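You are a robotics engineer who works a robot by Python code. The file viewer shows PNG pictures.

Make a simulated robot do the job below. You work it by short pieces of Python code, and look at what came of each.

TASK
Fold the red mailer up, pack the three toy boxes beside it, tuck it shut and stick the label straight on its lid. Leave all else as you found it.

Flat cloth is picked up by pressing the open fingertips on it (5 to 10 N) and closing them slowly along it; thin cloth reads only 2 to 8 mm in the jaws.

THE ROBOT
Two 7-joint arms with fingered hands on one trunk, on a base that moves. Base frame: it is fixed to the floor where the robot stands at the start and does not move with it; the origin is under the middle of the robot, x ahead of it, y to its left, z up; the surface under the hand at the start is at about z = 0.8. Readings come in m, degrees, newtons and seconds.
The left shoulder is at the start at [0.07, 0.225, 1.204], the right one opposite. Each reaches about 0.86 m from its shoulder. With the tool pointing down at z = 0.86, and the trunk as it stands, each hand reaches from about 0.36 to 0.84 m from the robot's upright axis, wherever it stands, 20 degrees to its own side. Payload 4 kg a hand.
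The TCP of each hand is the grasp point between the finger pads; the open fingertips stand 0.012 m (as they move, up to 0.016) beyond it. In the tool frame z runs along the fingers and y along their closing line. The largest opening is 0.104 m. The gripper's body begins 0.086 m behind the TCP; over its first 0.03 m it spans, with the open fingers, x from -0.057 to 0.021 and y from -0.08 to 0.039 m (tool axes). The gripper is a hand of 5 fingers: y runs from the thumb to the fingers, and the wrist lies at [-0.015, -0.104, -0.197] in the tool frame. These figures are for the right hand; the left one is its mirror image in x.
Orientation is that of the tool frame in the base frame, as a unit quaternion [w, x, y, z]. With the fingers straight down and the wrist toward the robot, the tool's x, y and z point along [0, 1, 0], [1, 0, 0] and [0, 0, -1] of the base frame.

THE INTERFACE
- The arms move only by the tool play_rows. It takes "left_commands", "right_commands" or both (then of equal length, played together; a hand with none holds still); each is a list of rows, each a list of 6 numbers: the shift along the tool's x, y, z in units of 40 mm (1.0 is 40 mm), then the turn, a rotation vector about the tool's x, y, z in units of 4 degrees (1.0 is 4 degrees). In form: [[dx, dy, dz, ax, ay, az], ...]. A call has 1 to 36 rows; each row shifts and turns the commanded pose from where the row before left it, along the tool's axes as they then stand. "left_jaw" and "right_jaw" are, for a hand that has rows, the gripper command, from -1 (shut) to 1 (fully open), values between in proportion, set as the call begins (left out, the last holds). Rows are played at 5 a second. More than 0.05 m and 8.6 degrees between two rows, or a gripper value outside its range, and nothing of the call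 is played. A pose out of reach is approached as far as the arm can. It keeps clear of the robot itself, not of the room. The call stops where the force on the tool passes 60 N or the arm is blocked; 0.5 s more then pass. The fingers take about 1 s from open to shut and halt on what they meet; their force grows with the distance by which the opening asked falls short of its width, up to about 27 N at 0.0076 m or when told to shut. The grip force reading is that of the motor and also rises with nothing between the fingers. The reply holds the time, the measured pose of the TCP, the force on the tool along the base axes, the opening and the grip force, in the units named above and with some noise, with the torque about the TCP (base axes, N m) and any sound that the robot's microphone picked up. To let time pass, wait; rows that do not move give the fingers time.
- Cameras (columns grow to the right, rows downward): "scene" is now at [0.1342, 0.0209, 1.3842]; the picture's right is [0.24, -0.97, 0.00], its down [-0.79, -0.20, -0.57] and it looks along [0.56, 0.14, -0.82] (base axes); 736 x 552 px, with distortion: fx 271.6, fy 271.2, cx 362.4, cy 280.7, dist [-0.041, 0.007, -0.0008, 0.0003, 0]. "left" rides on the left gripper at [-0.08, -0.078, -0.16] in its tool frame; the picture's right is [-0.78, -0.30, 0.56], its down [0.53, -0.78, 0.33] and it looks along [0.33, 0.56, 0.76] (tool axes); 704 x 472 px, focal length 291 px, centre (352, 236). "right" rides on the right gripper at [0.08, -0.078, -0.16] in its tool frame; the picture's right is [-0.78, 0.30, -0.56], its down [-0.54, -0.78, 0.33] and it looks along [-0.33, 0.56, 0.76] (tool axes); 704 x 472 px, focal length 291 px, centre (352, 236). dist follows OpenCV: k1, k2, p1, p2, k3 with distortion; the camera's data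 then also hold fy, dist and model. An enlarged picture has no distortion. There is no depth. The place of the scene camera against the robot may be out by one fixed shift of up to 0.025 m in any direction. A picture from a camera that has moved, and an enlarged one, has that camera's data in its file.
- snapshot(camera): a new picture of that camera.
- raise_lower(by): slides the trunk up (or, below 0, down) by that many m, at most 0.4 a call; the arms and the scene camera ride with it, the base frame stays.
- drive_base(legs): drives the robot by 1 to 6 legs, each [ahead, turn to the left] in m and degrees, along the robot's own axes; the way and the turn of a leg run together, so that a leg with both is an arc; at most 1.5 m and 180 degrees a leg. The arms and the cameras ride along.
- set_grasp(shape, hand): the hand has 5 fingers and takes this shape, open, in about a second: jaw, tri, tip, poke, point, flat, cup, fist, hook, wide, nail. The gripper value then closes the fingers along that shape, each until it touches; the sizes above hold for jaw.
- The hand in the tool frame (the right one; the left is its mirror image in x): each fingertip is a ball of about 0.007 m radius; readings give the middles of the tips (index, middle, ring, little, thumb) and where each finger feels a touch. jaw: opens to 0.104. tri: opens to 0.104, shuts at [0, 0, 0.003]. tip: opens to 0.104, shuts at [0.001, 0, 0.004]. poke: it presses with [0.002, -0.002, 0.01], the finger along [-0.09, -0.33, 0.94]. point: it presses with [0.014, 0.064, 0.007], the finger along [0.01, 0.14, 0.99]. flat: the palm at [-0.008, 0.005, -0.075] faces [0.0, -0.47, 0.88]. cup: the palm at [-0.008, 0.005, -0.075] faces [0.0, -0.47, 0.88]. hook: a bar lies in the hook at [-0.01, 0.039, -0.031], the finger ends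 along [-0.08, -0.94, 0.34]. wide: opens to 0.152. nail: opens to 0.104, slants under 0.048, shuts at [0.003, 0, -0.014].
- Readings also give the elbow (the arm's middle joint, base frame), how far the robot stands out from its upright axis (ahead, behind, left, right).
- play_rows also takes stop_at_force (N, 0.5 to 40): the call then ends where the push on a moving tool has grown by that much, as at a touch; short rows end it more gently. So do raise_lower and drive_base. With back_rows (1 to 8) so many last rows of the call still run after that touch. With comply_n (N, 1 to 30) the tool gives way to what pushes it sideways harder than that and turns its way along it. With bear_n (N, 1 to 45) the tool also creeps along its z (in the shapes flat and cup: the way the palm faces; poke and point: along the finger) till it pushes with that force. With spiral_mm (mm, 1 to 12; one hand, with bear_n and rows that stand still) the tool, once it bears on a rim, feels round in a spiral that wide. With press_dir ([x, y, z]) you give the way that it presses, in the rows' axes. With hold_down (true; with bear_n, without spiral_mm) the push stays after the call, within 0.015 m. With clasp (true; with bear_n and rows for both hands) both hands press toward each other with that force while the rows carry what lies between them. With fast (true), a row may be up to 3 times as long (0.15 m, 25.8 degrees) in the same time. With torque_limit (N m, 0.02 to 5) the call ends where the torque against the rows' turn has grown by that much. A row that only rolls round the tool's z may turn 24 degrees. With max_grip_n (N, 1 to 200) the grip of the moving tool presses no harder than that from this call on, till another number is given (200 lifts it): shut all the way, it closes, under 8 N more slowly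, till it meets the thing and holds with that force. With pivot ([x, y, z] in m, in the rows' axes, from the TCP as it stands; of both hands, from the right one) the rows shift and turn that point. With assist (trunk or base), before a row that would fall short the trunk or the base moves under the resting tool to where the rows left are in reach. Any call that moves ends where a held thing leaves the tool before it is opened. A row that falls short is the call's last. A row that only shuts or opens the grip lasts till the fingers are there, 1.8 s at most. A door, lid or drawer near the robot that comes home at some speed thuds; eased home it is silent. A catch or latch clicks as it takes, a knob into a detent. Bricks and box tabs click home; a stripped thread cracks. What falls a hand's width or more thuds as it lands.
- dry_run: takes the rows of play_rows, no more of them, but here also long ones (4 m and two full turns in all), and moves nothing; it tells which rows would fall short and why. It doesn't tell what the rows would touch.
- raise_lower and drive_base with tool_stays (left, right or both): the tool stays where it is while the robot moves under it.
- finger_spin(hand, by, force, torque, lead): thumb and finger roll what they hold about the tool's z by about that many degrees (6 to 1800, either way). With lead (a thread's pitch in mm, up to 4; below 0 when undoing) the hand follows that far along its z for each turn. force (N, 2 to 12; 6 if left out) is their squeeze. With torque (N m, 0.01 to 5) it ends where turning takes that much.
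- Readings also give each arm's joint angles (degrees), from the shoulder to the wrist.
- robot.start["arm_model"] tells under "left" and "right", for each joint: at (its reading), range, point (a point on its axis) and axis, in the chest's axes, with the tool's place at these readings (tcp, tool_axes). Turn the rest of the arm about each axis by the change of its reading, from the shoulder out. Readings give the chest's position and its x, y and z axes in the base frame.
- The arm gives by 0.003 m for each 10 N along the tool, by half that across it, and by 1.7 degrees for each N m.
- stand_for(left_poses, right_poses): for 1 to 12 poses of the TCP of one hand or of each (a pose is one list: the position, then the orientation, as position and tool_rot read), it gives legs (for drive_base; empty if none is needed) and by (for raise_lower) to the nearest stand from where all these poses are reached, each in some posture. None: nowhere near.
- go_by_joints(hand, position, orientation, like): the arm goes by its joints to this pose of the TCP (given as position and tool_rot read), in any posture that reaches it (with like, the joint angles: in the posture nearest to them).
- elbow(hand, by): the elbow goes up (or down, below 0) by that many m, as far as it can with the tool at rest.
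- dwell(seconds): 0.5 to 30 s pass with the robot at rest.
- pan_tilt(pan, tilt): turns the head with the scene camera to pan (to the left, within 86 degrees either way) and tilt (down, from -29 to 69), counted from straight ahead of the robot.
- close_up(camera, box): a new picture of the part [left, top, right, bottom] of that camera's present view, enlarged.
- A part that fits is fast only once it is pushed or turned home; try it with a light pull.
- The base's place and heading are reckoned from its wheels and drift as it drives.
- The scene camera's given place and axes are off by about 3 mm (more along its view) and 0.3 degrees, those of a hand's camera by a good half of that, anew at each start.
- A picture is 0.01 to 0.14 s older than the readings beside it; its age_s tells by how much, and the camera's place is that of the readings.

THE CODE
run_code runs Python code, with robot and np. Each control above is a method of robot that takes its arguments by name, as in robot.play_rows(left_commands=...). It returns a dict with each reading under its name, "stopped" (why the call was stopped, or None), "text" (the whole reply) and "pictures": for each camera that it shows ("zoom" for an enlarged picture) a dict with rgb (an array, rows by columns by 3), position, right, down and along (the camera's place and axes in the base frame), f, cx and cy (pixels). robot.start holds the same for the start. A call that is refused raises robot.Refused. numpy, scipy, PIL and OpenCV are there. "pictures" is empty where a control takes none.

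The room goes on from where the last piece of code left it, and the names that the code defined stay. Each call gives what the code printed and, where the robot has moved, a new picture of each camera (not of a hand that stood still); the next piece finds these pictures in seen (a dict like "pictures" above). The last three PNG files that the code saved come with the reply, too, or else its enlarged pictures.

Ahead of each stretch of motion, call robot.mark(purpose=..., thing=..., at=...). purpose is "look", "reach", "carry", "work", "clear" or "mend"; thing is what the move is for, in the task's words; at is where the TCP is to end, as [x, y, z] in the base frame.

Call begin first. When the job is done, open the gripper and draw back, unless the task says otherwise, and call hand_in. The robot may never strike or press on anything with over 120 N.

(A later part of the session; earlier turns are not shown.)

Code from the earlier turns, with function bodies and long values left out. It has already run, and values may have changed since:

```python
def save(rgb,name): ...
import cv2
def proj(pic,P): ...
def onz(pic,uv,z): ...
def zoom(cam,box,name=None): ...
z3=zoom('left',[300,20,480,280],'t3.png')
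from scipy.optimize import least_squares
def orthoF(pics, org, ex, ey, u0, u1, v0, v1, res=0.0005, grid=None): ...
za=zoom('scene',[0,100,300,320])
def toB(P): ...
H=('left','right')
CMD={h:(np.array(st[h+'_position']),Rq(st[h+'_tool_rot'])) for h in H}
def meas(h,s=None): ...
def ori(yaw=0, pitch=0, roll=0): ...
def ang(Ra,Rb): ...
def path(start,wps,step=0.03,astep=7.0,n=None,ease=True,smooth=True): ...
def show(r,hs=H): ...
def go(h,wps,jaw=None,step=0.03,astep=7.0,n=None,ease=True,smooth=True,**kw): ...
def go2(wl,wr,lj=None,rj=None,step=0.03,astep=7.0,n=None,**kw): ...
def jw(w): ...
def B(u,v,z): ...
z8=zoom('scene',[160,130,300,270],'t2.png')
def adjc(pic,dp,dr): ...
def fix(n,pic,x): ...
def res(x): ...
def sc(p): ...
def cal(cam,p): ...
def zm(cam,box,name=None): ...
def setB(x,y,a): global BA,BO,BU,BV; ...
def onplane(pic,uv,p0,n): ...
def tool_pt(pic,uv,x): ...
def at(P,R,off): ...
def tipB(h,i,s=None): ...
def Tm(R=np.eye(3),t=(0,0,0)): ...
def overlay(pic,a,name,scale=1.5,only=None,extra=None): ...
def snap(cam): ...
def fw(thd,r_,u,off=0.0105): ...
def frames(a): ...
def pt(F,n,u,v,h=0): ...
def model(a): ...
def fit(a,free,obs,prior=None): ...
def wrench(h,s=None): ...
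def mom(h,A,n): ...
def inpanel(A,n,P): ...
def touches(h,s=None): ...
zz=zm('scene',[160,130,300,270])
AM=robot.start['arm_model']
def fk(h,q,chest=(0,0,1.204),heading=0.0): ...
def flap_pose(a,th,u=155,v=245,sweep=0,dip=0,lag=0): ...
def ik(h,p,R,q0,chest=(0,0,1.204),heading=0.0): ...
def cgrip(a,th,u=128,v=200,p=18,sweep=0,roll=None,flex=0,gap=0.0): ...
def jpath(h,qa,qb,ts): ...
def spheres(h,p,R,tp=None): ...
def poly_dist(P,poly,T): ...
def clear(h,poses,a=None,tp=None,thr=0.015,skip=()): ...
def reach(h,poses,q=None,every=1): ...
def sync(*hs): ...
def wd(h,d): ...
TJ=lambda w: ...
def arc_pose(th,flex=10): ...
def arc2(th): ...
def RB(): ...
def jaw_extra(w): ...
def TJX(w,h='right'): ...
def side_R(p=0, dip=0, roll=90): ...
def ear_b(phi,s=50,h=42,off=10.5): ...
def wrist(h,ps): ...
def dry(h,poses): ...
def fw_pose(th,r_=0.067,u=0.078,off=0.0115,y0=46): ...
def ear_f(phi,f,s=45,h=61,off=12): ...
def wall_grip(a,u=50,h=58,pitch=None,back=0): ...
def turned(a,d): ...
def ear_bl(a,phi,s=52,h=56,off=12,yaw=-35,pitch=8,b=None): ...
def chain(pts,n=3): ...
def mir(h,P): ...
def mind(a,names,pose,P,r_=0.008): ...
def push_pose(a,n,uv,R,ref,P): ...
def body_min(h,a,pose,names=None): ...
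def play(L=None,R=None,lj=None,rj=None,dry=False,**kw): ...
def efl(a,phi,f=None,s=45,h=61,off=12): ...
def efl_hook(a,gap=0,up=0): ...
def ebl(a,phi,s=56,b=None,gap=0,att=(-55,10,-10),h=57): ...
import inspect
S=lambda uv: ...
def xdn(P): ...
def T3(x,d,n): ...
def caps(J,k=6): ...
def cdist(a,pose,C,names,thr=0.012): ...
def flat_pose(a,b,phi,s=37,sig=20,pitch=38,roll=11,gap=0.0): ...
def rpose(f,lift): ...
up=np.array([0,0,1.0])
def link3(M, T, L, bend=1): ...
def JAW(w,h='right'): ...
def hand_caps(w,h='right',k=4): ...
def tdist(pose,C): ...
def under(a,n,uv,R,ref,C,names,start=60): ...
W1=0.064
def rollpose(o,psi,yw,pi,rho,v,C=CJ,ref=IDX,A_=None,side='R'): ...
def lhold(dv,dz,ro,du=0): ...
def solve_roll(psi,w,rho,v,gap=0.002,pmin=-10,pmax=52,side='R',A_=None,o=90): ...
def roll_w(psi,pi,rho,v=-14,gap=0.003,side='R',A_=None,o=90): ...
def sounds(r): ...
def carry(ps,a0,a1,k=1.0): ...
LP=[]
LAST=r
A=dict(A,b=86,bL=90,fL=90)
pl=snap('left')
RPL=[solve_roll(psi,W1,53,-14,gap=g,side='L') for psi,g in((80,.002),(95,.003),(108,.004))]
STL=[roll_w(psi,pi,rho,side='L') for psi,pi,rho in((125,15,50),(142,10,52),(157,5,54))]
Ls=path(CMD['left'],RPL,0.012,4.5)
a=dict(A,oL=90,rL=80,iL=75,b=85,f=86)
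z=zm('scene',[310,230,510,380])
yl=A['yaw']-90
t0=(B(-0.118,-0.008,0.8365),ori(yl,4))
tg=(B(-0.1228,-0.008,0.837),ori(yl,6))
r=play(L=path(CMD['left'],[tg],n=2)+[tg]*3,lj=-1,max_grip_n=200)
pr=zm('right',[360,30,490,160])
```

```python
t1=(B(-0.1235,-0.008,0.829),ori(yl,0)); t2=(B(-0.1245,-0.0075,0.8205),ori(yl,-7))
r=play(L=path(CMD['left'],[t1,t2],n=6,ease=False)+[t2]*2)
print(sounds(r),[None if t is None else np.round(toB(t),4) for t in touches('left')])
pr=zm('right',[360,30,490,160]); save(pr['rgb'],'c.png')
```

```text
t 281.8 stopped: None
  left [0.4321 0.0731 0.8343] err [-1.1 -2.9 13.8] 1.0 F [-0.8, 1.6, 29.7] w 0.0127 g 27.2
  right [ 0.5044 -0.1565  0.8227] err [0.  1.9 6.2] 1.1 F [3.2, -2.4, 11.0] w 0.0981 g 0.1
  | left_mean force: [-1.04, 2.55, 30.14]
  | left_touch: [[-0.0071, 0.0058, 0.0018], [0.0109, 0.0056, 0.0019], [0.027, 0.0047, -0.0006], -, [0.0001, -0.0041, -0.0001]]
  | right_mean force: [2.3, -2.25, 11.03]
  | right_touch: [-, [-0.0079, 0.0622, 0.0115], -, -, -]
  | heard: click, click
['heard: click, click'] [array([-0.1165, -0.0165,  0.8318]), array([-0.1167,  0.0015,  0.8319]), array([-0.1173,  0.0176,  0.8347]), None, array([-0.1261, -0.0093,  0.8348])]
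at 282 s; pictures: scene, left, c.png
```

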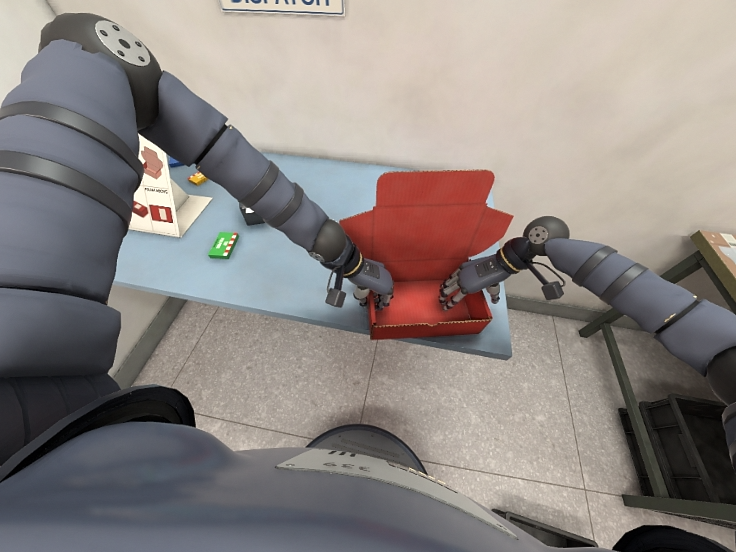

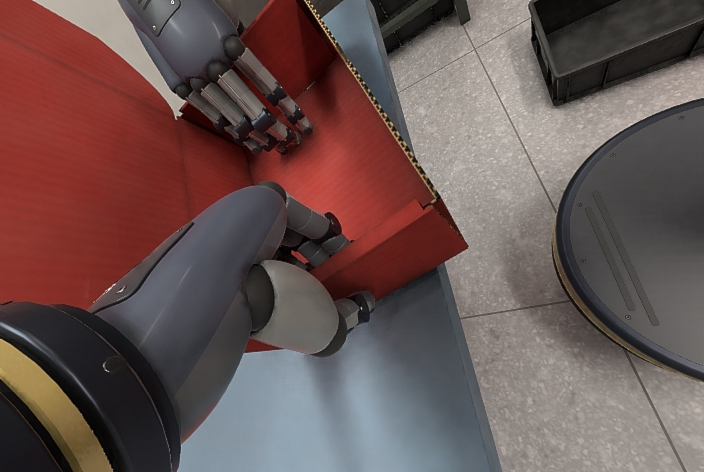

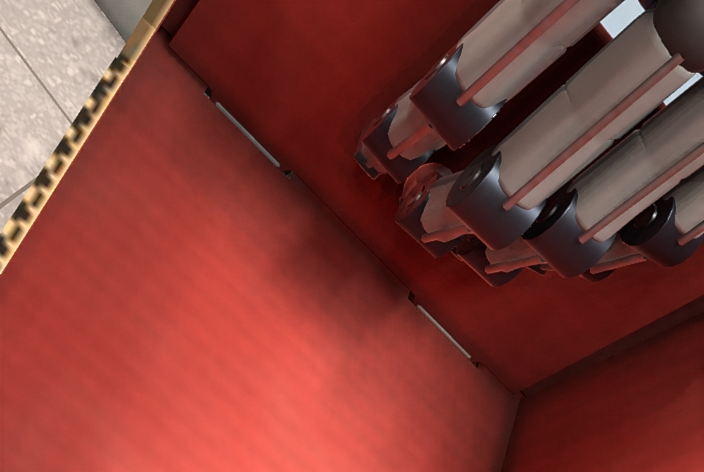

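```python
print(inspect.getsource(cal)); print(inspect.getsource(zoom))
s0=cal('scene',robot.start['pictures']['scene'])
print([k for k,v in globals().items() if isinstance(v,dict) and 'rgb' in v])
im=orthoF([s0],[0,0,0.8006],[0,-1,0],[1,0,0],-1.3,0.3,0.3,1.15,res=0.0015,grid=0.1); save(im,'a.png')
save(cv2.resize(s0['rgb'][90:290,0:300],None,fx=3.6,fy=3.6,interpolation=cv2.INTER_CUBIC),'b.png')
print(LAST['stands out'])
```

```text
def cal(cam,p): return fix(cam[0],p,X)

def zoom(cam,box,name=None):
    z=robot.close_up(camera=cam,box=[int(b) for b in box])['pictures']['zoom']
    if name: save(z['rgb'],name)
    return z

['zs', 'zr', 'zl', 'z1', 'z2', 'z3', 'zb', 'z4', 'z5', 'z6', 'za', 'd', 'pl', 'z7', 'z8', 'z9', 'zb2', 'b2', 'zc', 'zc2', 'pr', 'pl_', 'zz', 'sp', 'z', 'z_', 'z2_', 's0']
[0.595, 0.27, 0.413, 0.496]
at 282 s; pictures: a.png, b.png
```

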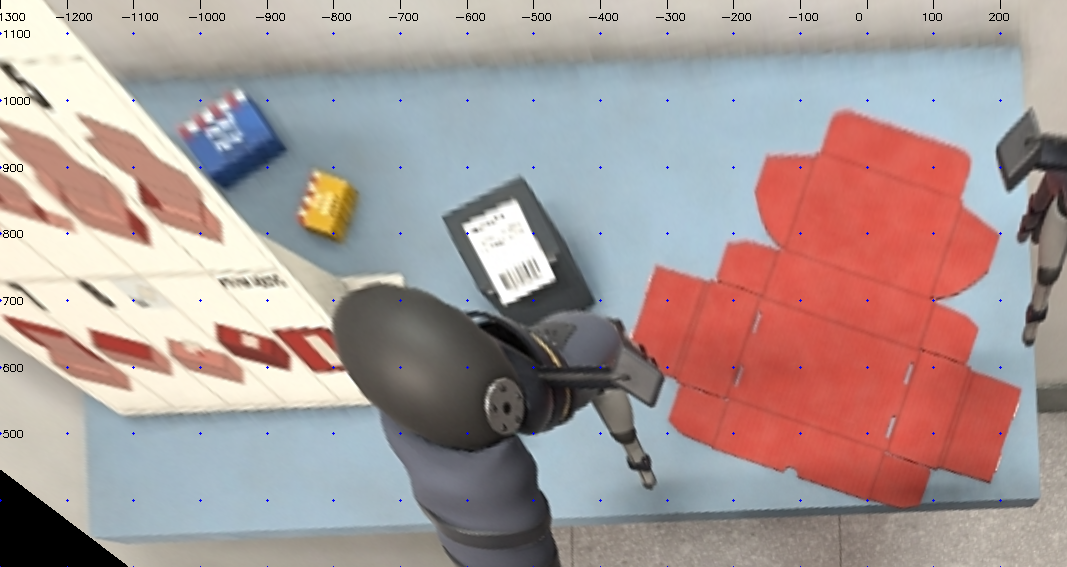

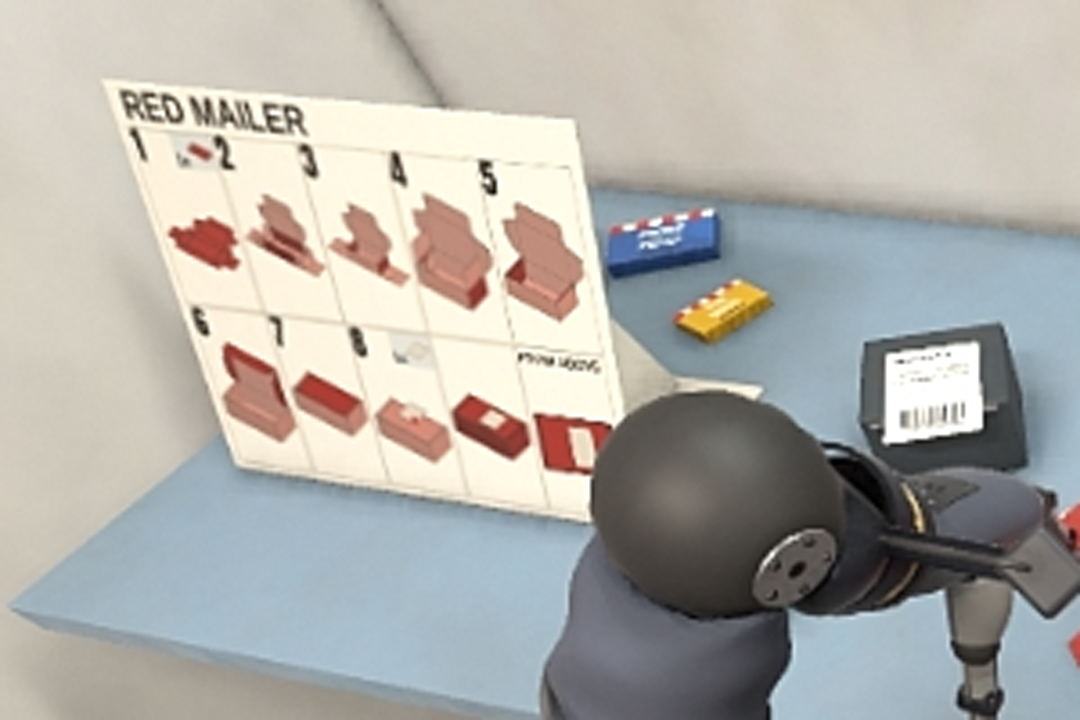

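```python
sc=snap('scene')
print(sc['position'],s0['position'])
bl=onz(sc,(66,220),0.8006); br=onz(sc,(181,236),0.8006); ft=onz(sc,(212,198),0.8006); print(bl,br,ft)
e=(bl-br)/np.linalg.norm(bl-br)
print('top right',onplane(sc,(162,124),br,e),'top left',onplane(sc,(31,113),bl,e))
for k in ['zs','zr','zl','z1','z2','z3','zb','z4','z5','z6','za','d','z7','z8','z9','zb2','b2','zc','zc2','pl_','zz','sp','z_','z2_']:
    v=globals()[k]; 
    uv=proj(v,np.array([[0.92,0.93,0.82],[0.83,0.8,0.82],[0.6,0.58,0.82],[0.72,0.48,0.88]])); h,w=v['rgb'].shape[:2]
    print(k,np.round(v['position'],2),round(v['f']),[bool(0<a<w and 0<b<h) for a,b in uv])
```

```text
[0.1195 0.0167 1.3841] [0.1239 0.0169 1.3842]
[0.5235 1.1148 0.8006] [0.5508 0.6881 0.8006] [0.7352 0.6959 0.8006]
top right [0.7039 0.6979 1.0598] top left [0.6815 1.125  1.0612]
zs [0.13 0.02 1.38] 1637 [False, False, False, False]
zr [ 0.46 -0.21  1.  ] 2050 [False, False, False, False]
zl [0.33 0.16 1.12] 982 [False, False, False, False]
z1 [0.13 0.02 1.38] 1624 [False, False, False, False]
z2 [0.12 0.02 1.39] 2103 [False, False, False, False]
z3 [0.33 0.16 1.12] 528 [False, False, False, True]
zb [0.13 0.02 1.38] 815 [False, False, False, False]
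z4 [0.13 0.02 1.38] 1484 [False, False, False, False]
z5 [ 0.5 -0.1  1.1] 625 [False, False, False, False]
z6 [0.13 0.02 1.38] 1406 [False, False, False, False]
za [0.13 0.02 1.38] 620 [True, True, True, True]
d [0.13 0.02 1.38] 2464 [False, False, False, False]
z7 [0.13 0.02 1.38] 2478 [False, False, False, False]
z8 [0.13 0.02 1.38] 1032 [True, True, True, True]
z9 [0.54 0.19 0.97] 362 [False, False, False, False]
zb2 [0.12 0.02 1.38] 815 [False, False, False, False]
b2 [0.55 0.18 0.97] 1718 [False, False, False, False]
zc [0.12 0.02 1.38] 2458 [False, False, False, False]
zc2 [0.39 0.17 0.97] 1527 [False, False, False, False]
pl_ [0.52 0.1  0.99] 291 [False, False, False, False]
zz [0.12 0.02 1.39] 1032 [True, True, True, True]
sp [0.12 0.02 1.39] 272 [True, True, True, True]
z_ [ 0.36 -0.01  0.98] 1041 [False, False, False, False]
z2_ [0.52 0.07 0.97] 982 [False, False, False, False]
at 282 s; pictures: none, as the robot has not moved
```

```python
save(z8['rgb'],'a.png')
im=orthoF([za,z8,zz],[0,0,0.8206],[0,-1,0],[1,0,0],-1.1,-0.3,0.48,1.05,res=0.0007,grid=0.05); save(im,'b.png'); save(z3['rgb'],'c.png')
```

```text
at 282 s; pictures: a.png, b.png, c.png
```

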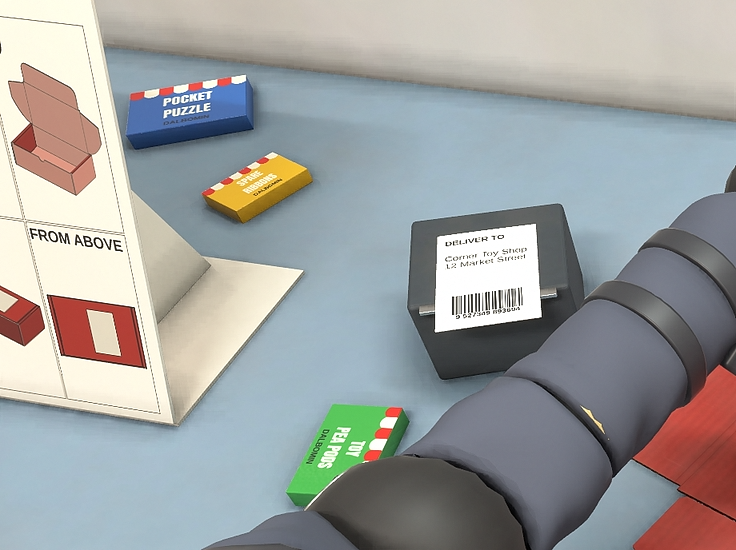

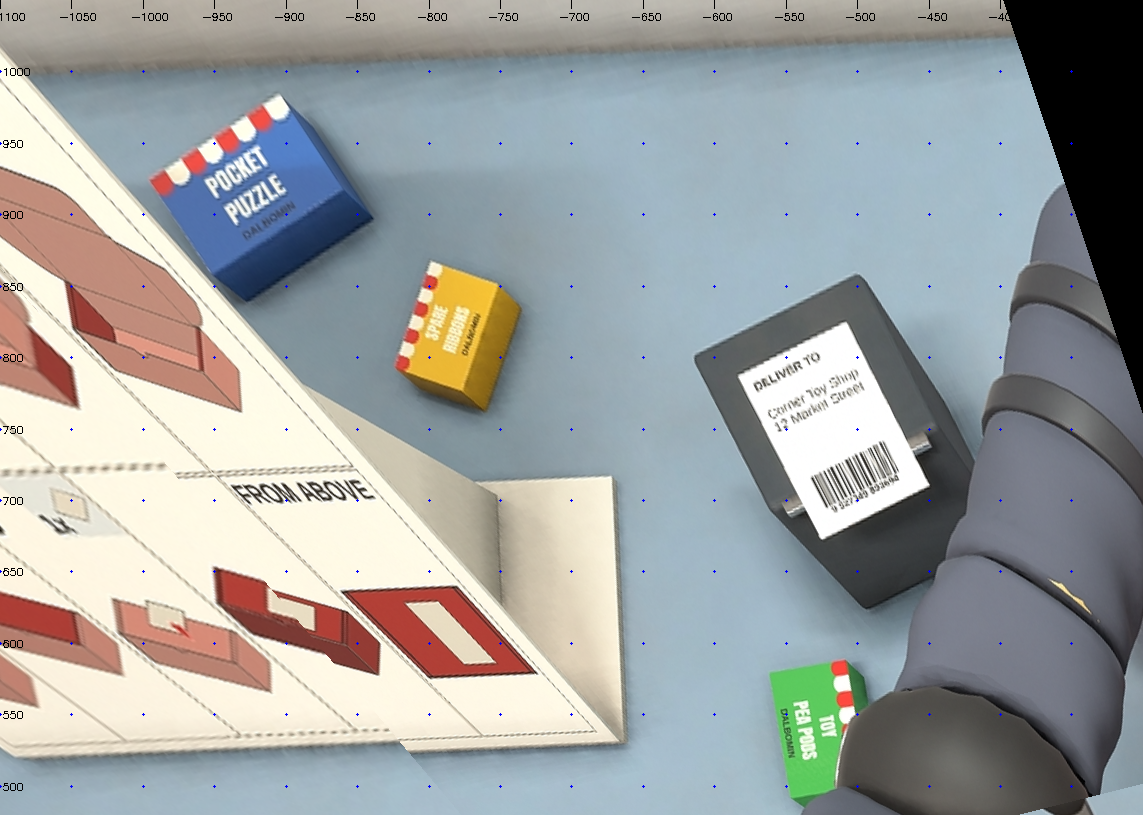

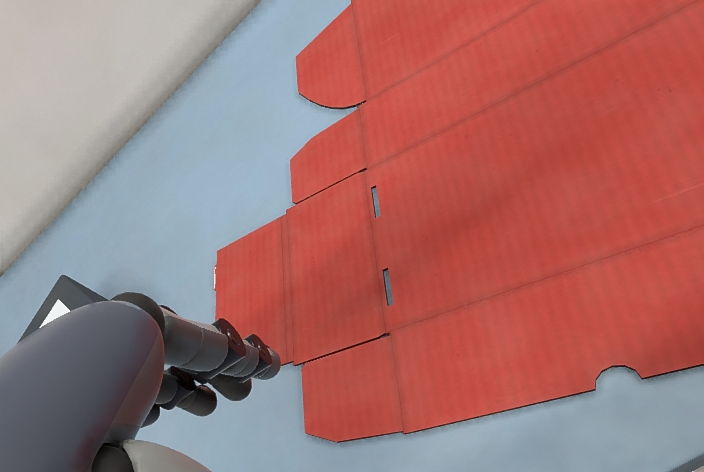

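```python
ZTB=0.8006
def cub(c,sx,sy,sz): 
    t=np.radians(c['yaw']); return np.array([c['x']+sx*c['L']/2*np.cos(t)-sy*c['W']/2*np.sin(t),c['y']+sx*c['L']/2*np.sin(t)+sy*c['W']/2*np.cos(t),c.get('z',ZTB)+sz*c['H']])
def cfit(c,obs,free=('x','y','yaw','L','W','H')):
    sc_={k:(0.5 if k=='yaw' else 0.001) for k in free}
    def mk(x): return dict(c,**{k:c.get(k,ZTB)+v*sc_[k] for k,v in zip(free,x)})
    f=lambda x:np.r_[np.concatenate([proj(pic,cub(mk(x),*s))[0]-np.array(uv) for pic,uv,s in obs]),x*0.003]
    so=least_squares(f,np.zeros(len(free)),loss='soft_l1',f_scale=2); o={k:round(float(v),4) for k,v in mk(so.x).items()}
    print(o,np.round(np.linalg.norm(so.fun[:2*len(obs)].reshape(-1,2),axis=1),1)); return o
BLUE=cfit(dict(x=.91,y=.91,yaw=-55,L=.105,W=.075,H=.03),[(z8,(129,93),(-1,1,1)),(z8,(246,74),(1,1,1)),(z8,(246,114),(1,-1,1)),(z8,(126,135),(-1,-1,1)),(z8,(134,150),(-1,-1,0)),(z8,(254,130),(1,-1,0)),(z8,(253,88),(1,1,0))])
YEL=cfit(dict(x=.82,y=.79,yaw=-18,L=.08,W=.05,H=.02),[(z8,(201,192),(-1,1,1)),(z8,(273,152),(1,1,1)),(z8,(307,167),(1,-1,1)),(z8,(235,209),(-1,-1,1)),(z8,(241,222),(-1,-1,0)),(z8,(313,180),(1,-1,0)),(z8,(207,204),(-1,1,0))])
GRN=cfit(dict(x=.54,y=.53,yaw=10,L=.09,W=.055,H=.02),[(z8,(332,404),(1,1,1)),(z8,(402,407),(1,-1,1)),(z8,(286,494),(-1,1,1)),(z8,(410,418),(1,-1,0)),(sc,(208,256),(-1,1,1)),(sc,(227,257),(-1,-1,1)),(sc,(230,260),(-1,-1,0))])
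DSP=cfit(dict(x=.7,y=.48,yaw=26,L=.11,W=.11,H=.08),[(z8,(412,222),(1,1,1)),(z8,(563,204),(1,-1,1)),(z8,(570,283),(-1,-1,1)),(z8,(407,306),(-1,1,1)),(z8,(441,380),(-1,1,0)),(sc,(285,219),(-1,-1,0))])
for uv in((436,236),(536,224),(542,317),(435,333)): print(np.round(onz(z8,uv,ZTB+DSP['H']+0.001),4))
```

```text
{'x': 0.9329, 'y': 0.9427, 'yaw': -56.2563, 'L': 0.1112, 'W': 0.0808, 'H': 0.0157} [0.7 0.5 0.1 1.2 0.6 1.1 0.4]
{'x': 0.8381, 'y': 0.8059, 'yaw': -19.7845, 'L': 0.0801, 'W': 0.0498, 'H': 0.0125} [0.3 1.1 0.7 1.2 0.5 0.6 0.9]
{'x': 0.5507, 'y': 0.5386, 'yaw': 11.267, 'L': 0.0926, 'W': 0.0559, 'H': 0.0135} [0.2 1.2 1.4 0.9 3.  3.2 3.5]
{'x': 0.7205, 'y': 0.4864, 'yaw': 26.569, 'L': 0.1039, 'W': 0.1201, 'H': 0.0746} [0.8 1.  0.7 0.4 0.6 1.1]
[0.728  0.5353 0.8762]
[0.7615 0.465  0.8762]
[0.6592 0.4125 0.8762]
[0.6241 0.4808 0.8762]
at 282 s; pictures: none, as the robot has not moved
```

```python
q=LAST['left_joint angles']; pp,RR,pts,axs=fk('left',q,LAST['chest position'],LAST['robot x, y, heading'][2]); print(np.round(pts,3),LAST['left_elbow'],pp,LAST['left_position'])
print(AM['left']['range'])
```

```text
[[0.067 0.155 1.203]
 [0.067 0.225 1.203]
 [0.154 0.262 1.232]
 [0.367 0.338 1.285]
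 [0.398 0.282 1.206]
 [0.422 0.156 1.04 ]
 [0.431 0.129 0.992]] [0.3702, 0.3376, 1.2851] [0.433  0.0724 0.8322] [0.4321, 0.0731, 0.8343]
[[-66.0, 170.0], [-23.0, 147.0], [-147.0, 147.0], [2.0, 144.0], [-164.0, 164.0], [-115.0, 115.0], [-172.0, 172.0]]
at 282 s; pictures: none, as the robot has not moved
```

```python
CARD=np.array([[0.5508,0.6881,0.8006],[0.5235,1.1148,0.8006],[0.6815,1.125,1.0612],[0.7039,0.6979,1.0598]])
def cardd(P):
    P=np.atleast_2d(P); o=CARD[0]; e1=CARD[1]-o; L1=np.linalg.norm(e1); e1/=L1; e2=CARD[3]-o; e2-=e1*(e1@e2); L2=np.linalg.norm(e2); e2/=L2
    d=P-o; a=np.clip(d@e1,0,L1); b=np.clip(d@e2,0,L2); d1=np.linalg.norm(d-a[:,None]*e1-b[:,None]*e2,axis=1)
    # rear brace, as a block
    lo=np.array([0.62,0.76,0.8]); hi=np.array([0.745,1.05,0.98]); d2=np.linalg.norm(np.maximum(np.maximum(lo-P,P-hi),0),axis=1)
    return np.minimum(d1,d2)
def wall_d(P): P=np.atleast_2d(P); return (1.075-0.036*P[:,1]-P[:,0])
def armclear(pts):
    S_,E,W=pts[1],pts[3],pts[5]; t=np.linspace(0,1,12)[:,None]
    U=S_+t*(E-S_); F=E+t*(W-E)
    return min((cardd(U)-0.062).min(),(cardd(F)-np.linspace(.058,.046,12)).min())
def toypose(c,flip=0,z=None,roll=0,pitch=0):
    return (np.array([c['x'],c['y'],ZTB+0.0135 if z is None else z]),ori(c['yaw']+90+180*flip,pitch,roll))
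def handclear(h,ps,w=0.1):
    C=hand_caps(w,h); P=np.array([ps[0]+ps[1]@c for _,c,_ in C]); rr=np.array([r_ for _,_,r_ in C]); return round((cardd(P)-rr).min(),3),round((wall_d(P)-rr).min(),3)
for h in H:
    print(h,handclear(h,toypose(BLUE)),handclear(h,toypose(YEL,0),0.075),handclear(h,toypose(YEL,1),0.075),handclear(h,toypose(GRN,0),0.08),handclear(h,toypose(GRN,1),0.08))
def bestik(h,ps,chest,hd,seeds):
    out=[]
    for s in seeds:
        q,e,ea,pts=ik(h,ps[0],ps[1],s,chest,hd)
        if e<0.002 and ea<1: out.append((round(armclear(pts),3),np.round(q).astype(int).tolist()))
    return sorted(out,reverse=True)
SEEDS=[[60,40,-30,60,0,-50,0],[80,70,-90,60,60,-30,0],[70,90,-120,50,90,0,0],[40,80,-60,50,-60,50,60],[90,30,-90,50,90,-40,-40]]
for h,stands in(('left',[(0.22,0.5,-35),(0.22,0.55,-60),(0.24,0.6,-45),(0.22,0.65,-75),(0.25,0.5,-50)]),('right',[(0.22,0.55,60),(0.24,0.6,45),(0.24,0.7,30),(0.25,0.75,20)])):
  for x,y,hd in stands:
    for dz in(0.0,0.1):
        ch=(x,y,1.204+dz); o=[]
        for ps in(toypose(BLUE),toypose(YEL,1 if h=='left' else 0)):
            b=bestik(h,ps,ch,hd,SEEDS); o.append((b[0],b[-1][0]) if b else None)
        print(h,x,y,hd,dz,o)
```

```text
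left (np.float64(0.048), np.float64(0.049)) (np.float64(0.014), np.float64(0.133)) (np.float64(0.014), np.float64(0.105)) (np.float64(0.093), np.float64(0.379)) (np.float64(0.073), np.float64(0.448))
right (np.float64(0.042), np.float64(0.029)) (np.float64(-0.021), np.float64(0.144)) (np.float64(0.03), np.float64(0.069)) (np.float64(0.084), np.float64(0.423)) (np.float64(0.038), np.float64(0.407))
left 0.22 0.5 -35 0.0 [((np.float64(0.017), [-20, 98, -33, 74, 59, -25, 91]), np.float64(-0.042)), ((np.float64(0.011), [58, 85, -97, 59, -33, 73, 56]), np.float64(-0.014))]
left 0.22 0.5 -35 0.1 [((np.float64(0.026), [41, 80, -98, 58, 51, -21, 96]), np.float64(-0.038)), ((np.float64(0.037), [46, 70, -102, 38, -17, 72, 42]), np.float64(-0.006))]
left 0.22 0.55 -60 0.0 [((np.float64(0.052), [-15, 105, -92, 78, 132, 15, 60]), np.float64(-0.055)), ((np.float64(0.08), [5, 101, -101, 64, 28, 71, 19]), np.float64(-0.018))]
left 0.22 0.55 -60 0.1 [((np.float64(0.052), [3, 88, -105, 62, 146, 14, 44]), np.float64(-0.045)), ((np.float64(0.079), [0, 83, -100, 46, 34, 72, 18]), np.float64(-0.028))]
left 0.24 0.6 -45 0.0 [((np.float64(0.046), [17, 104, -76, 92, 40, -32, 120]), np.float64(-0.045)), ((np.float64(0.056), [30, 98, -80, 80, -22, 55, 57]), np.float64(0.034))]
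left 0.24 0.6 -45 0.1 [((np.float64(0.05), [32, 89, -96, 78, 29, -30, 130]), np.float64(-0.044)), ((np.float64(0.077), [39, 84, -99, 65, -12, 53, 45]), np.float64(0.04))]
left 0.22 0.65 -75 0.0 [((np.float64(0.052), [-17, 102, -105, 85, 136, 25, 72]), np.float64(-0.055)), ((np.float64(0.094), [-14, 100, -106, 73, 56, 77, 6]), np.float64(0.006))]
left 0.22 0.65 -75 0.1 [((np.float64(0.052), [-12, 87, -106, 71, 149, 22, 61]), np.float64(-0.046)), ((np.float64(0.094), [-16, 84, -102, 57, 58, 73, 9]), np.float64(-0.023))]
left 0.25 0.5 -50 0.0 [((np.float64(0.045), [40, 109, -112, 80, 34, -13, 124]), np.float64(-0.055)), ((np.float64(0.073), [17, 102, -95, 67, 7, 67, 28]), np.float64(-0.026))]
left 0.25 0.5 -50 0.1 [((np.float64(0.052), [34, 90, -124, 64, 162, 12, 13]), np.float64(-0.044)), ((np.float64(0.08), [15, 84, -100, 50, 15, 68, 23]), np.float64(0.032))]
right 0.22 0.55 60 0.0 [((np.float64(0.039), [78, 42, -107, 56, 60, -40, 63]), np.float64(-0.01)), ((np.float64(0.051), [63, 73, -92, 95, 62, -29, 27]), np.float64(0.051))]
right 0.22 0.55 60 0.1 [((np.float64(0.03), [64, 31, -102, 34, 63, -29, 56]), np.float64(-0.027)), ((np.float64(0.051), [73, 61, -122, 81, 33, -10, 65]), np.float64(0.051))]
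right 0.24 0.6 45 0.0 [((np.float64(0.037), [81, 25, -114, 53, 64, -38, 63]), np.float64(0.004)), ((np.float64(0.051), [67, 59, -92, 94, 62, -33, 22]), np.float64(0.051))]
right 0.24 0.6 45 0.1 [((np.float64(0.021), [65, 15, -103, 29, 63, -30, 51]), np.float64(-0.016)), ((np.float64(0.051), [70, 49, -115, 80, 50, -14, 40]), np.float64(0.051))]
right 0.24 0.7 30 0.0 [((np.float64(0.006), [72, 20, -94, 55, 53, -44, 49]), np.float64(-0.014)), ((np.float64(0.051), [69, 51, -94, 91, 72, -33, 5]), np.float64(0.051))]
right 0.24 0.7 30 0.1 [((np.float64(0.007), [63, 10, -94, 33, 56, -31, 41]), np.float64(-0.027)), ((np.float64(0.051), [59, 44, -95, 77, 73, -23, -2]), np.float64(0.042))]
right 0.25 0.75 20 0.0 [((np.float64(-0.009), [72, 13, -94, 54, 55, -43, 43]), np.float64(-0.03)), ((np.float64(0.051), [70, 44, -95, 88, 78, -34, -5]), np.float64(0.049))]
right 0.25 0.75 20 0.1 [((np.float64(-0.002), [63, 2, -94, 30, 59, -30, 33]), np.float64(-0.026)), ((np.float64(0.046), [60, 37, -95, 74, 81, -25, -15]), np.float64(0.033))]
at 282 s; pictures: none, as the robot has not moved
```

```python
pr=snap('right'); save(cv2.resize(pr['rgb'],None,fx=1.5,fy=1.5),'a.png')
print(pr['position'])
for zz_ in(0.2,0.25,0.3):
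    im=orthoF([pr],[0,0,zz_],[0,-1,0],[1,0,0],-0.35,0.35,-0.35,0.35,res=0.002,grid=0.1)
    cv2.circle(im,(175,175),135,(0,255,0),1); ims=im if zz_==0.2 else np.hstack([ims,im])
save(ims,'b.png')
```

```text
[ 0.4399 -0.2296  0.9877]
at 282 s; pictures: a.png, b.png
```

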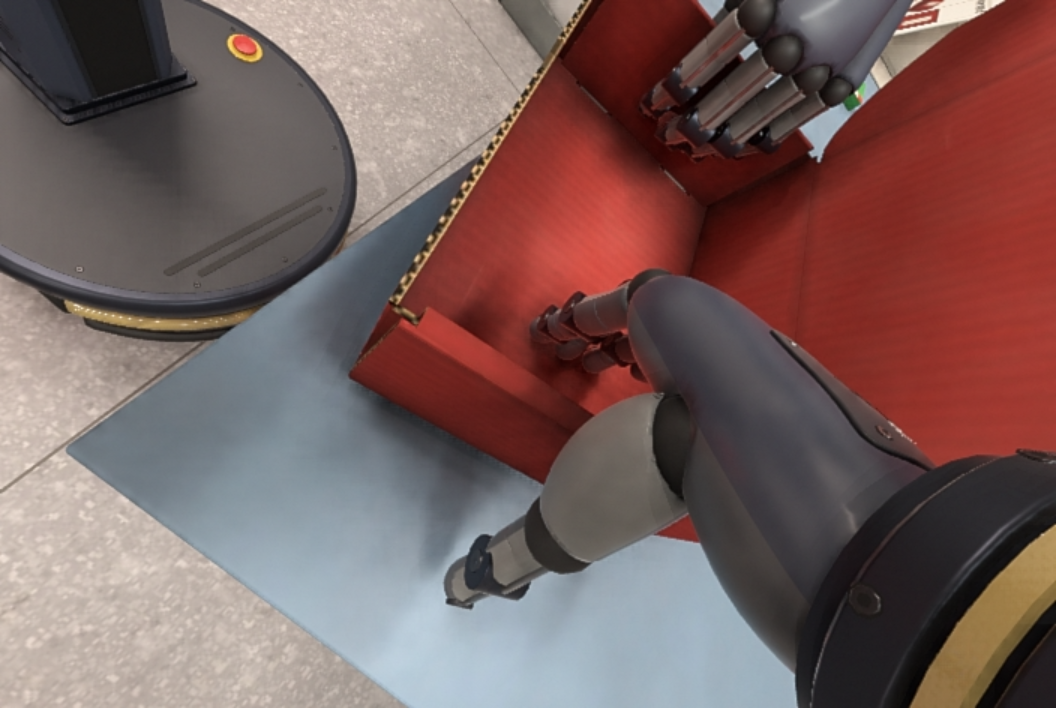

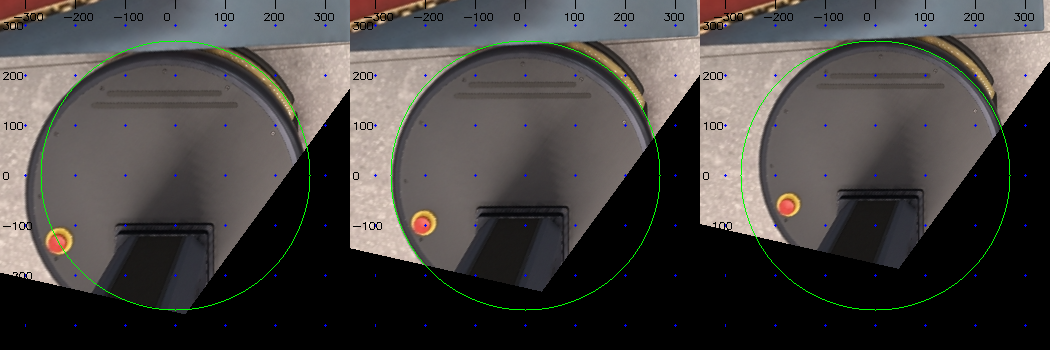

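```python
def show_b(b): return (float(b[0][0]),b[0][1],float(b[-1][0])) if b else None
A3=dict(A,x=0.53,y=0.08,yaw=-4)
plc=(np.array([0.535,0.08,0.818]),ori(-94))
for x,y,hd,dz in((0.30,0.45,-27,0.14),(0.30,0.45,-27,0.08),(0.30,0.48,-40,0.12),(0.33,0.46,-30,0.14),(0.33,0.5,-35,0.16)):
    ch=(x,y,1.204+dz); print(x,y,hd,dz)
    for nme,ps in(('blue',toypose(BLUE)),('blue roll',toypose(BLUE,roll=-10)),('yel',toypose(YEL,1)),('grn',toypose(GRN,1)),('box',plc)):
        print('   ',nme,show_b(bestik('left',ps,ch,hd,SEEDS)))
    ps=[toypose(BLUE),toypose(YEL,1),toypose(GRN,1),plc]
```

```text
0.3 0.45 -27 0.14
    blue (0.038, [30, 76, -87, 61, 31, -20, 108], -0.012)
    blue roll (0.032, [54, 75, -128, 58, 150, 11, 10], -0.032)
    yel (0.06, [44, 68, -103, 45, -20, 66, 38], 0.013)
    grn (0.07, [-25, 62, -48, 123, -3, -24, 26], 0.057)
    box (0.176, [42, -6, -92, 68, 31, -41, 20], 0.171)
0.3 0.45 -27 0.08
    blue (0.03, [40, 86, -93, 73, 37, -24, 102], -0.013)
    blue roll (0.019, [20, 87, -77, 71, 22, -12, 122], -0.049)
    yel (0.049, [50, 79, -100, 59, -29, 65, 46], 0.012)
    grn (0.064, [-36, 67, -36, 134, 3, -29, 22], 0.049)
    box (0.172, [57, -5, -103, 79, 37, -43, 36], 0.15)
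0.3 0.48 -40 0.12
    blue (0.052, [-29, 87, -45, 71, 7, -18, 150], -0.029)
    blue roll (0.032, [18, 87, -102, 68, 140, 18, 28], -0.048)
    yel (0.088, [28, 83, -100, 58, -2, 59, 29], 0.055)
    grn (0.06, [-34, 66, -49, 128, -33, -31, 61], 0.03)
    box (0.169, [44, 4, -88, 76, 27, -46, 31], 0.156)
0.33 0.46 -30 0.14
    blue (0.049, [10, 82, -73, 70, 16, -22, 126], 0.025)
    blue roll (0.032, [42, 81, -117, 67, 151, 17, 7], -0.027)
    yel (0.084, [44, 76, -109, 58, -13, 58, 34], 0.043)
    grn (0.063, [-28, 61, -52, 124, -20, -27, 41], 0.037)
    box (0.17, [40, -6, -92, 69, 26, -43, 26], 0.163)
0.33 0.5 -35 0.16
    blue (0.052, [-4, 81, -62, 72, 9, -26, 138], 0.044)
    blue roll (0.032, [32, 81, -112, 70, 153, 23, 11], -0.017)
    yel (0.094, [40, 76, -112, 61, -4, 52, 29], 0.061)
    grn (0.059, [-28, 54, -51, 120, -22, -30, 42], 0.023)
    box (0.194, [47, -10, -100, 58, 31, -35, 34], 0.176)
at 282 s; pictures: none, as the robot has not moved
```

```python
A=dict(A,oL=90,rL=85,iL=95,rR=85,iR=95,b=85,f=86,bL=90,fL=90)
A3=dict(A,x=0.53,y=0.07,yaw=-15)
pm=meas('left')[0]; L1=(pm+np.array([0,0,0.001]),ori(yl,-4))
cr=CMD['right']
TRAVR=(np.array([0.30,-0.31,0.99]),ori(25,15))
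Rs=path(cr,[(cr[0]+up*0.09,cr[1]),(np.array([0.41,-0.25,0.97]),ori(70,5)),TRAVR],0.03,7.5)
ks=np.cumsum([.4,.8,1,1,1,1,1,1,.8,.4]); ks/=ks[-1]
Ls=path(CMD['left'],[L1],n=4)+[L1]+[carry(L1,A,A3,k) for k in ks]
print(len(Ls),len(Rs)); play(L=Ls,R=Rs,dry=True)
robot.mark(purpose='carry',thing='red mailer',at=[float(x) for x in Ls[-1][0]])
r=play(L=Ls,R=Rs)
z=zm('scene',[230,110,530,335]); overlay(z,A3,'a.png')
```

```text
15 16
right hand would fall short: row 14, 15, 16 (row 14: joint 4 at its end (1 is at the shoulder); short by 0.011 m and 4.0 degrees; the last pose is in reach with the trunk moved by 0.1 m; with assist the robot looks for a place from which the rows are in reach)
left fingertips at the last pose, as now bent (base frame): [[0.543, 0.183, 0.833], [0.56, 0.178, 0.834], [0.576, 0.173, 0.836], [0.59, 0.168, 0.847], [0.554, 0.198, 0.835]]
right fingertips at the last pose, as now bent (base frame): [[0.348, -0.279, 1.001], [0.357, -0.294, 1.001], [0.362, -0.309, 1.004], [0.363, -0.326, 1.022], [0.248, -0.332, 0.972]]
t 285.9 stopped: None
  left [0.5467 0.1847 0.835 ] err [-5.8 -5.6 -0.3] 1.6 F [-1.2, -1.0, 4.2] w 0.0108 g 26.5
  right [ 0.3343 -0.2973  0.9879] err [34.3 12.7 -2.1] 13.5 F [0.3, 0.4, -0.4] w 0.0981 g 0.0
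  | left_touch: [[-0.0038, 0.0088, 0.0035], [0.0101, 0.0058, 0.0036], [0.0267, 0.0049, -0.0011], -, [-0.0003, -0.0024, 0.0008]]
  | right hand out of reach, approached as far as the arm can: row 14 (row 14: joint 4 at its end (1 is at the shoulder); short by 0.01 m and 4.0 degrees)
at 286 s; pictures: scene, right, left, a.png
```

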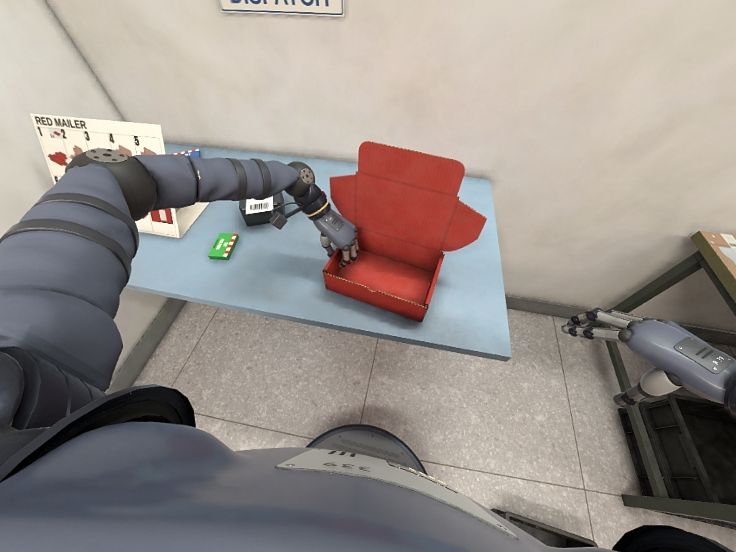

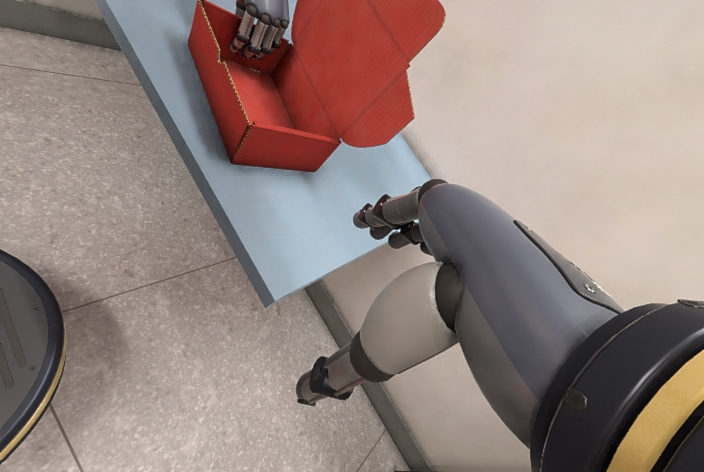

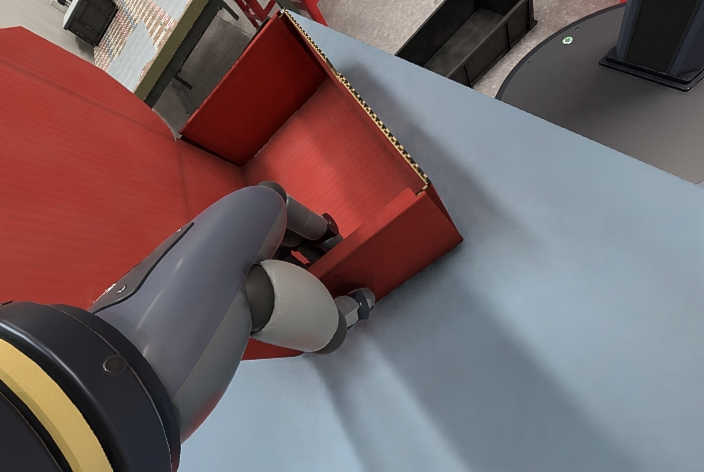

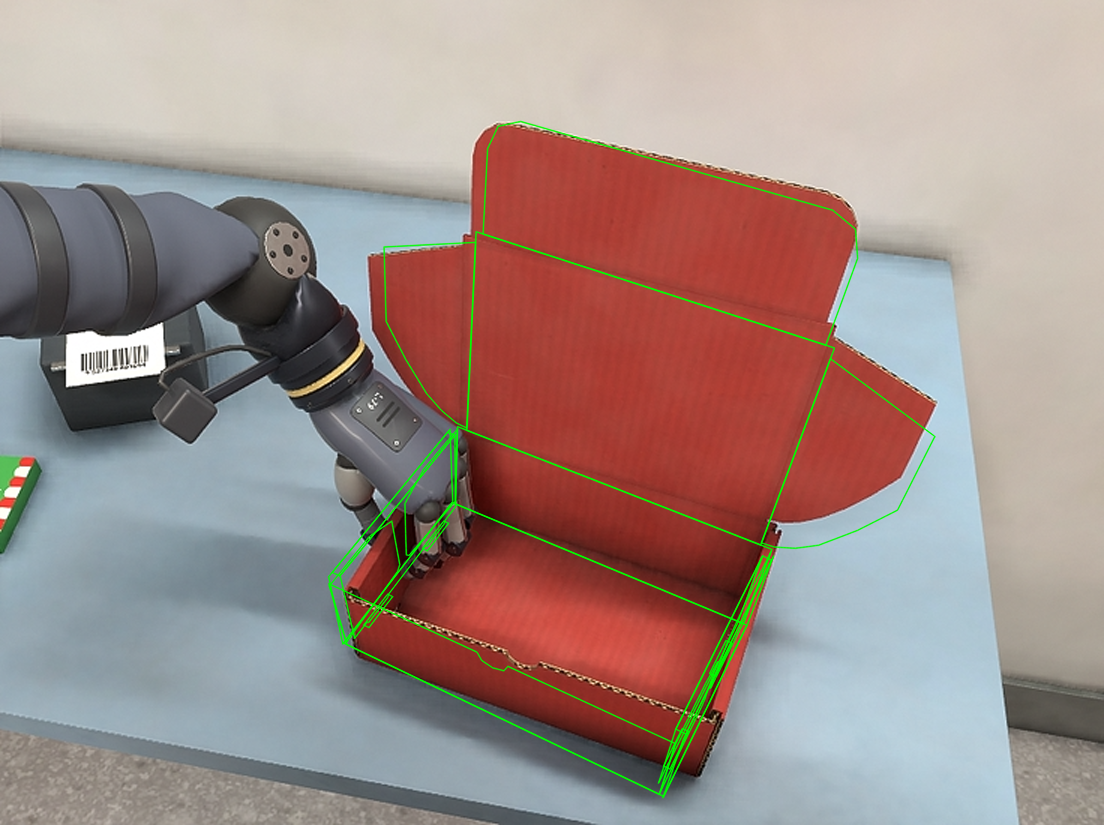

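```python
sync('left','right'); c=CMD['left']
TRAVL=(np.array([0.44,0.33,1.0]),ori(-15,0))
Ls=[c]+path(c,[(c[0]+up*0.085,c[1]),(np.array([0.50,0.26,0.975]),ori(-70,0)),TRAVL],0.035,8)
t=dry('left',Ls); print(t)
if t.startswith('every'):
    robot.mark(purpose='clear',thing='red mailer',at=[float(x) for x in TRAVL[0]])
    r=play(L=Ls,lj=jw(0.06))
    print(sounds(r),r['left_elbow'],r['right_elbow'],r['left_joint angles'],r['stands out'])
    z=zm('scene',[300,120,520,335]); pl=snap('left'); pr=snap('right'); sc=snap('scene'); overlay(z,A3,'a.png')
    zt=zm('scene',[140,130,310,270]); save(zt['rgb'],'b.png')
```

```text
every row is in reach
t 292.2 stopped: None
  left [0.4391 0.3312 1.0001] err [-0.9  1.2  0.1] 0.3 F [1.0, 0.0, 0.9] w 0.0589 g 0.0
  right [ 0.3341 -0.2965  0.9883] err [-0.2  0.8  0.4] 0.1 F [-0.1, 0.1, 0.0] w 0.0981 g 0.1
[] [0.0894, 0.5517, 1.2127] [-0.0202, -0.5354, 1.2812] [115.3, 89.6, -117.4, 129.6, 70.4, -55.6, 31.1] [0.511, 0.27, 0.623, 0.604]
at 292 s; pictures: scene, left, a.png, b.png
```

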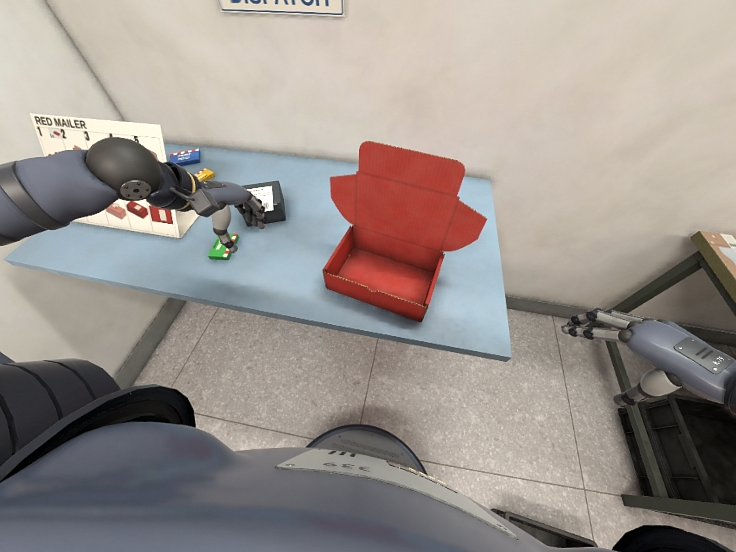

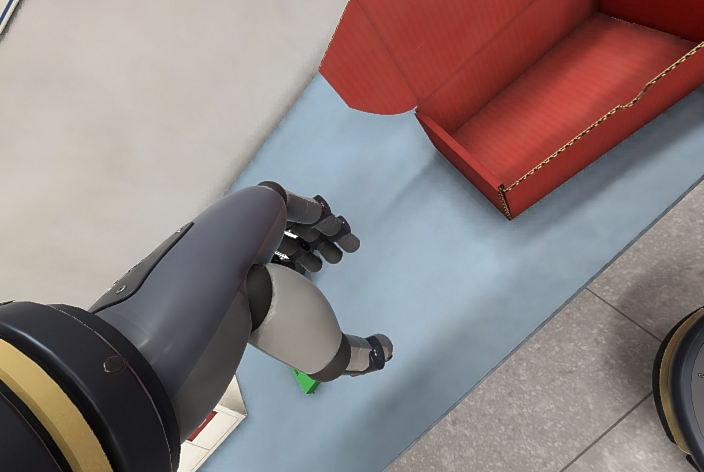

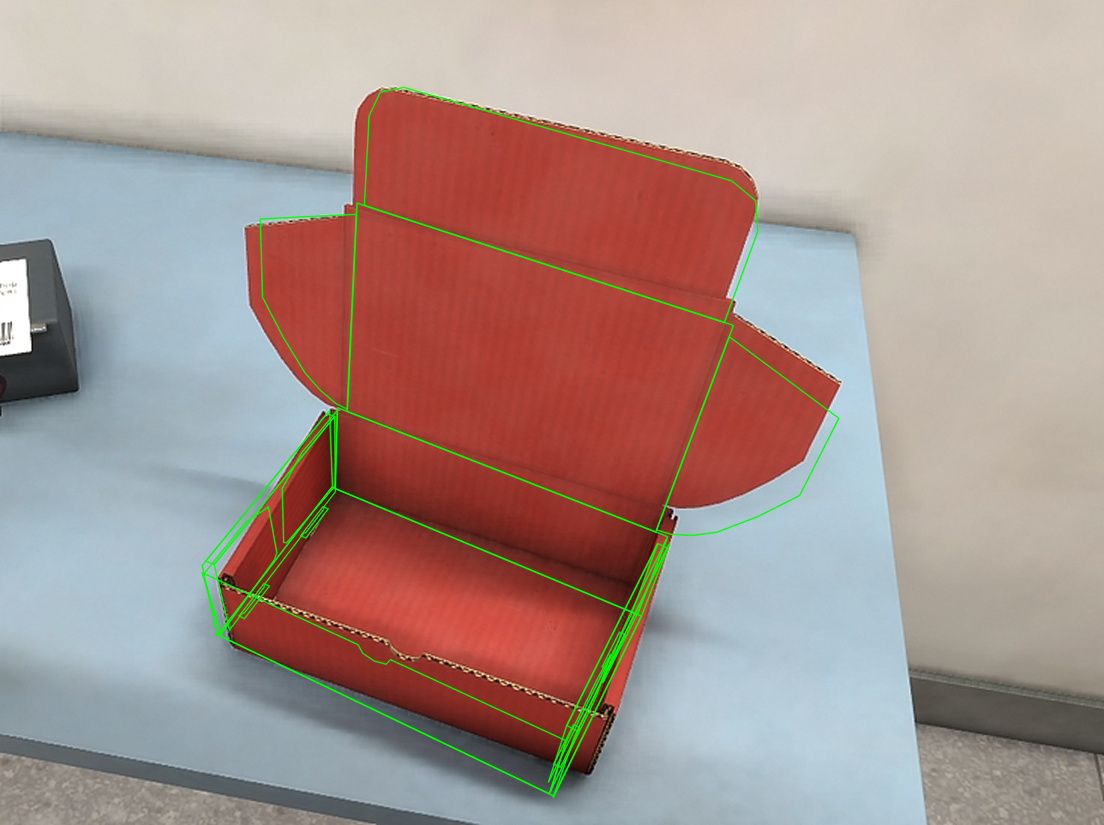

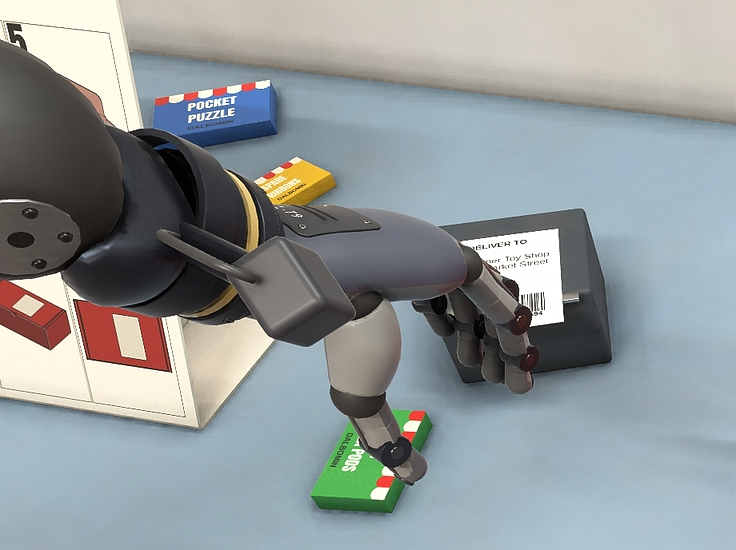

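```python
obs=[(z,1.5,(345,206),('lid',-115,312)),(z,1.5,(734,302),('lid',115,312)),(z,1.5,(222,583),('f',-123,-157.5)),(z,1.5,(607,716),('f',123,-157.5)),(z,1.5,(232,645),('base',-126,-79)),(z,1.5,(590,771),('base',126,-79)),(z,1.5,(674,510),('b',123,157.5)),(z,1.5,(246,227),('dL',-184,281)),(z,1.5,(840,382),('dR',184,281)),(pl,1,(509,219),('base',-126,-79,-1.4)),(pl,1,(503,192),('f',-123,-157.5)),(pl,1,(417,109),('b',-123,157.5))]
A=fit(A3,['x','y','yaw','f','b','lid'],obs); setB(A['x'],A['y'],A['yaw'])
zw=zm('scene',[0,200,260,395]); save(zw['rgb'],'a.png')
for uv in((131,384),(160,340),(185,303)): print(onz(sc,uv,0.0))
print(onz(sc,(6,260),0.8))
```

```text
{'x': 0.5399, 'y': 0.0614, 'z': 0.803, 'yaw': -8.7, 'f': 85.9, 'fR': 90, 'tx': 0, 'ty': 0, 'b': 86.7, 'oR': 90, 'lid': -2.0, 'dR': 1.9, 'bR': 90, 'fL': 90, 'bL': 90, 'rR': 85, 'iR': 95, 'oL': 90, 'rL': 85, 'iL': 95}
[0.7 0.8 0.4 0.4 1.7 0.9 1.1 1.3 1.1 0.1 2.1 2.5]
[ 0.172   1.2266 -0.    ]
[0.4156 1.234  0.    ]
[0.6588 1.2392 0.    ]
[0.3439 1.1509 0.8   ]
at 292 s; pictures: a.png
```

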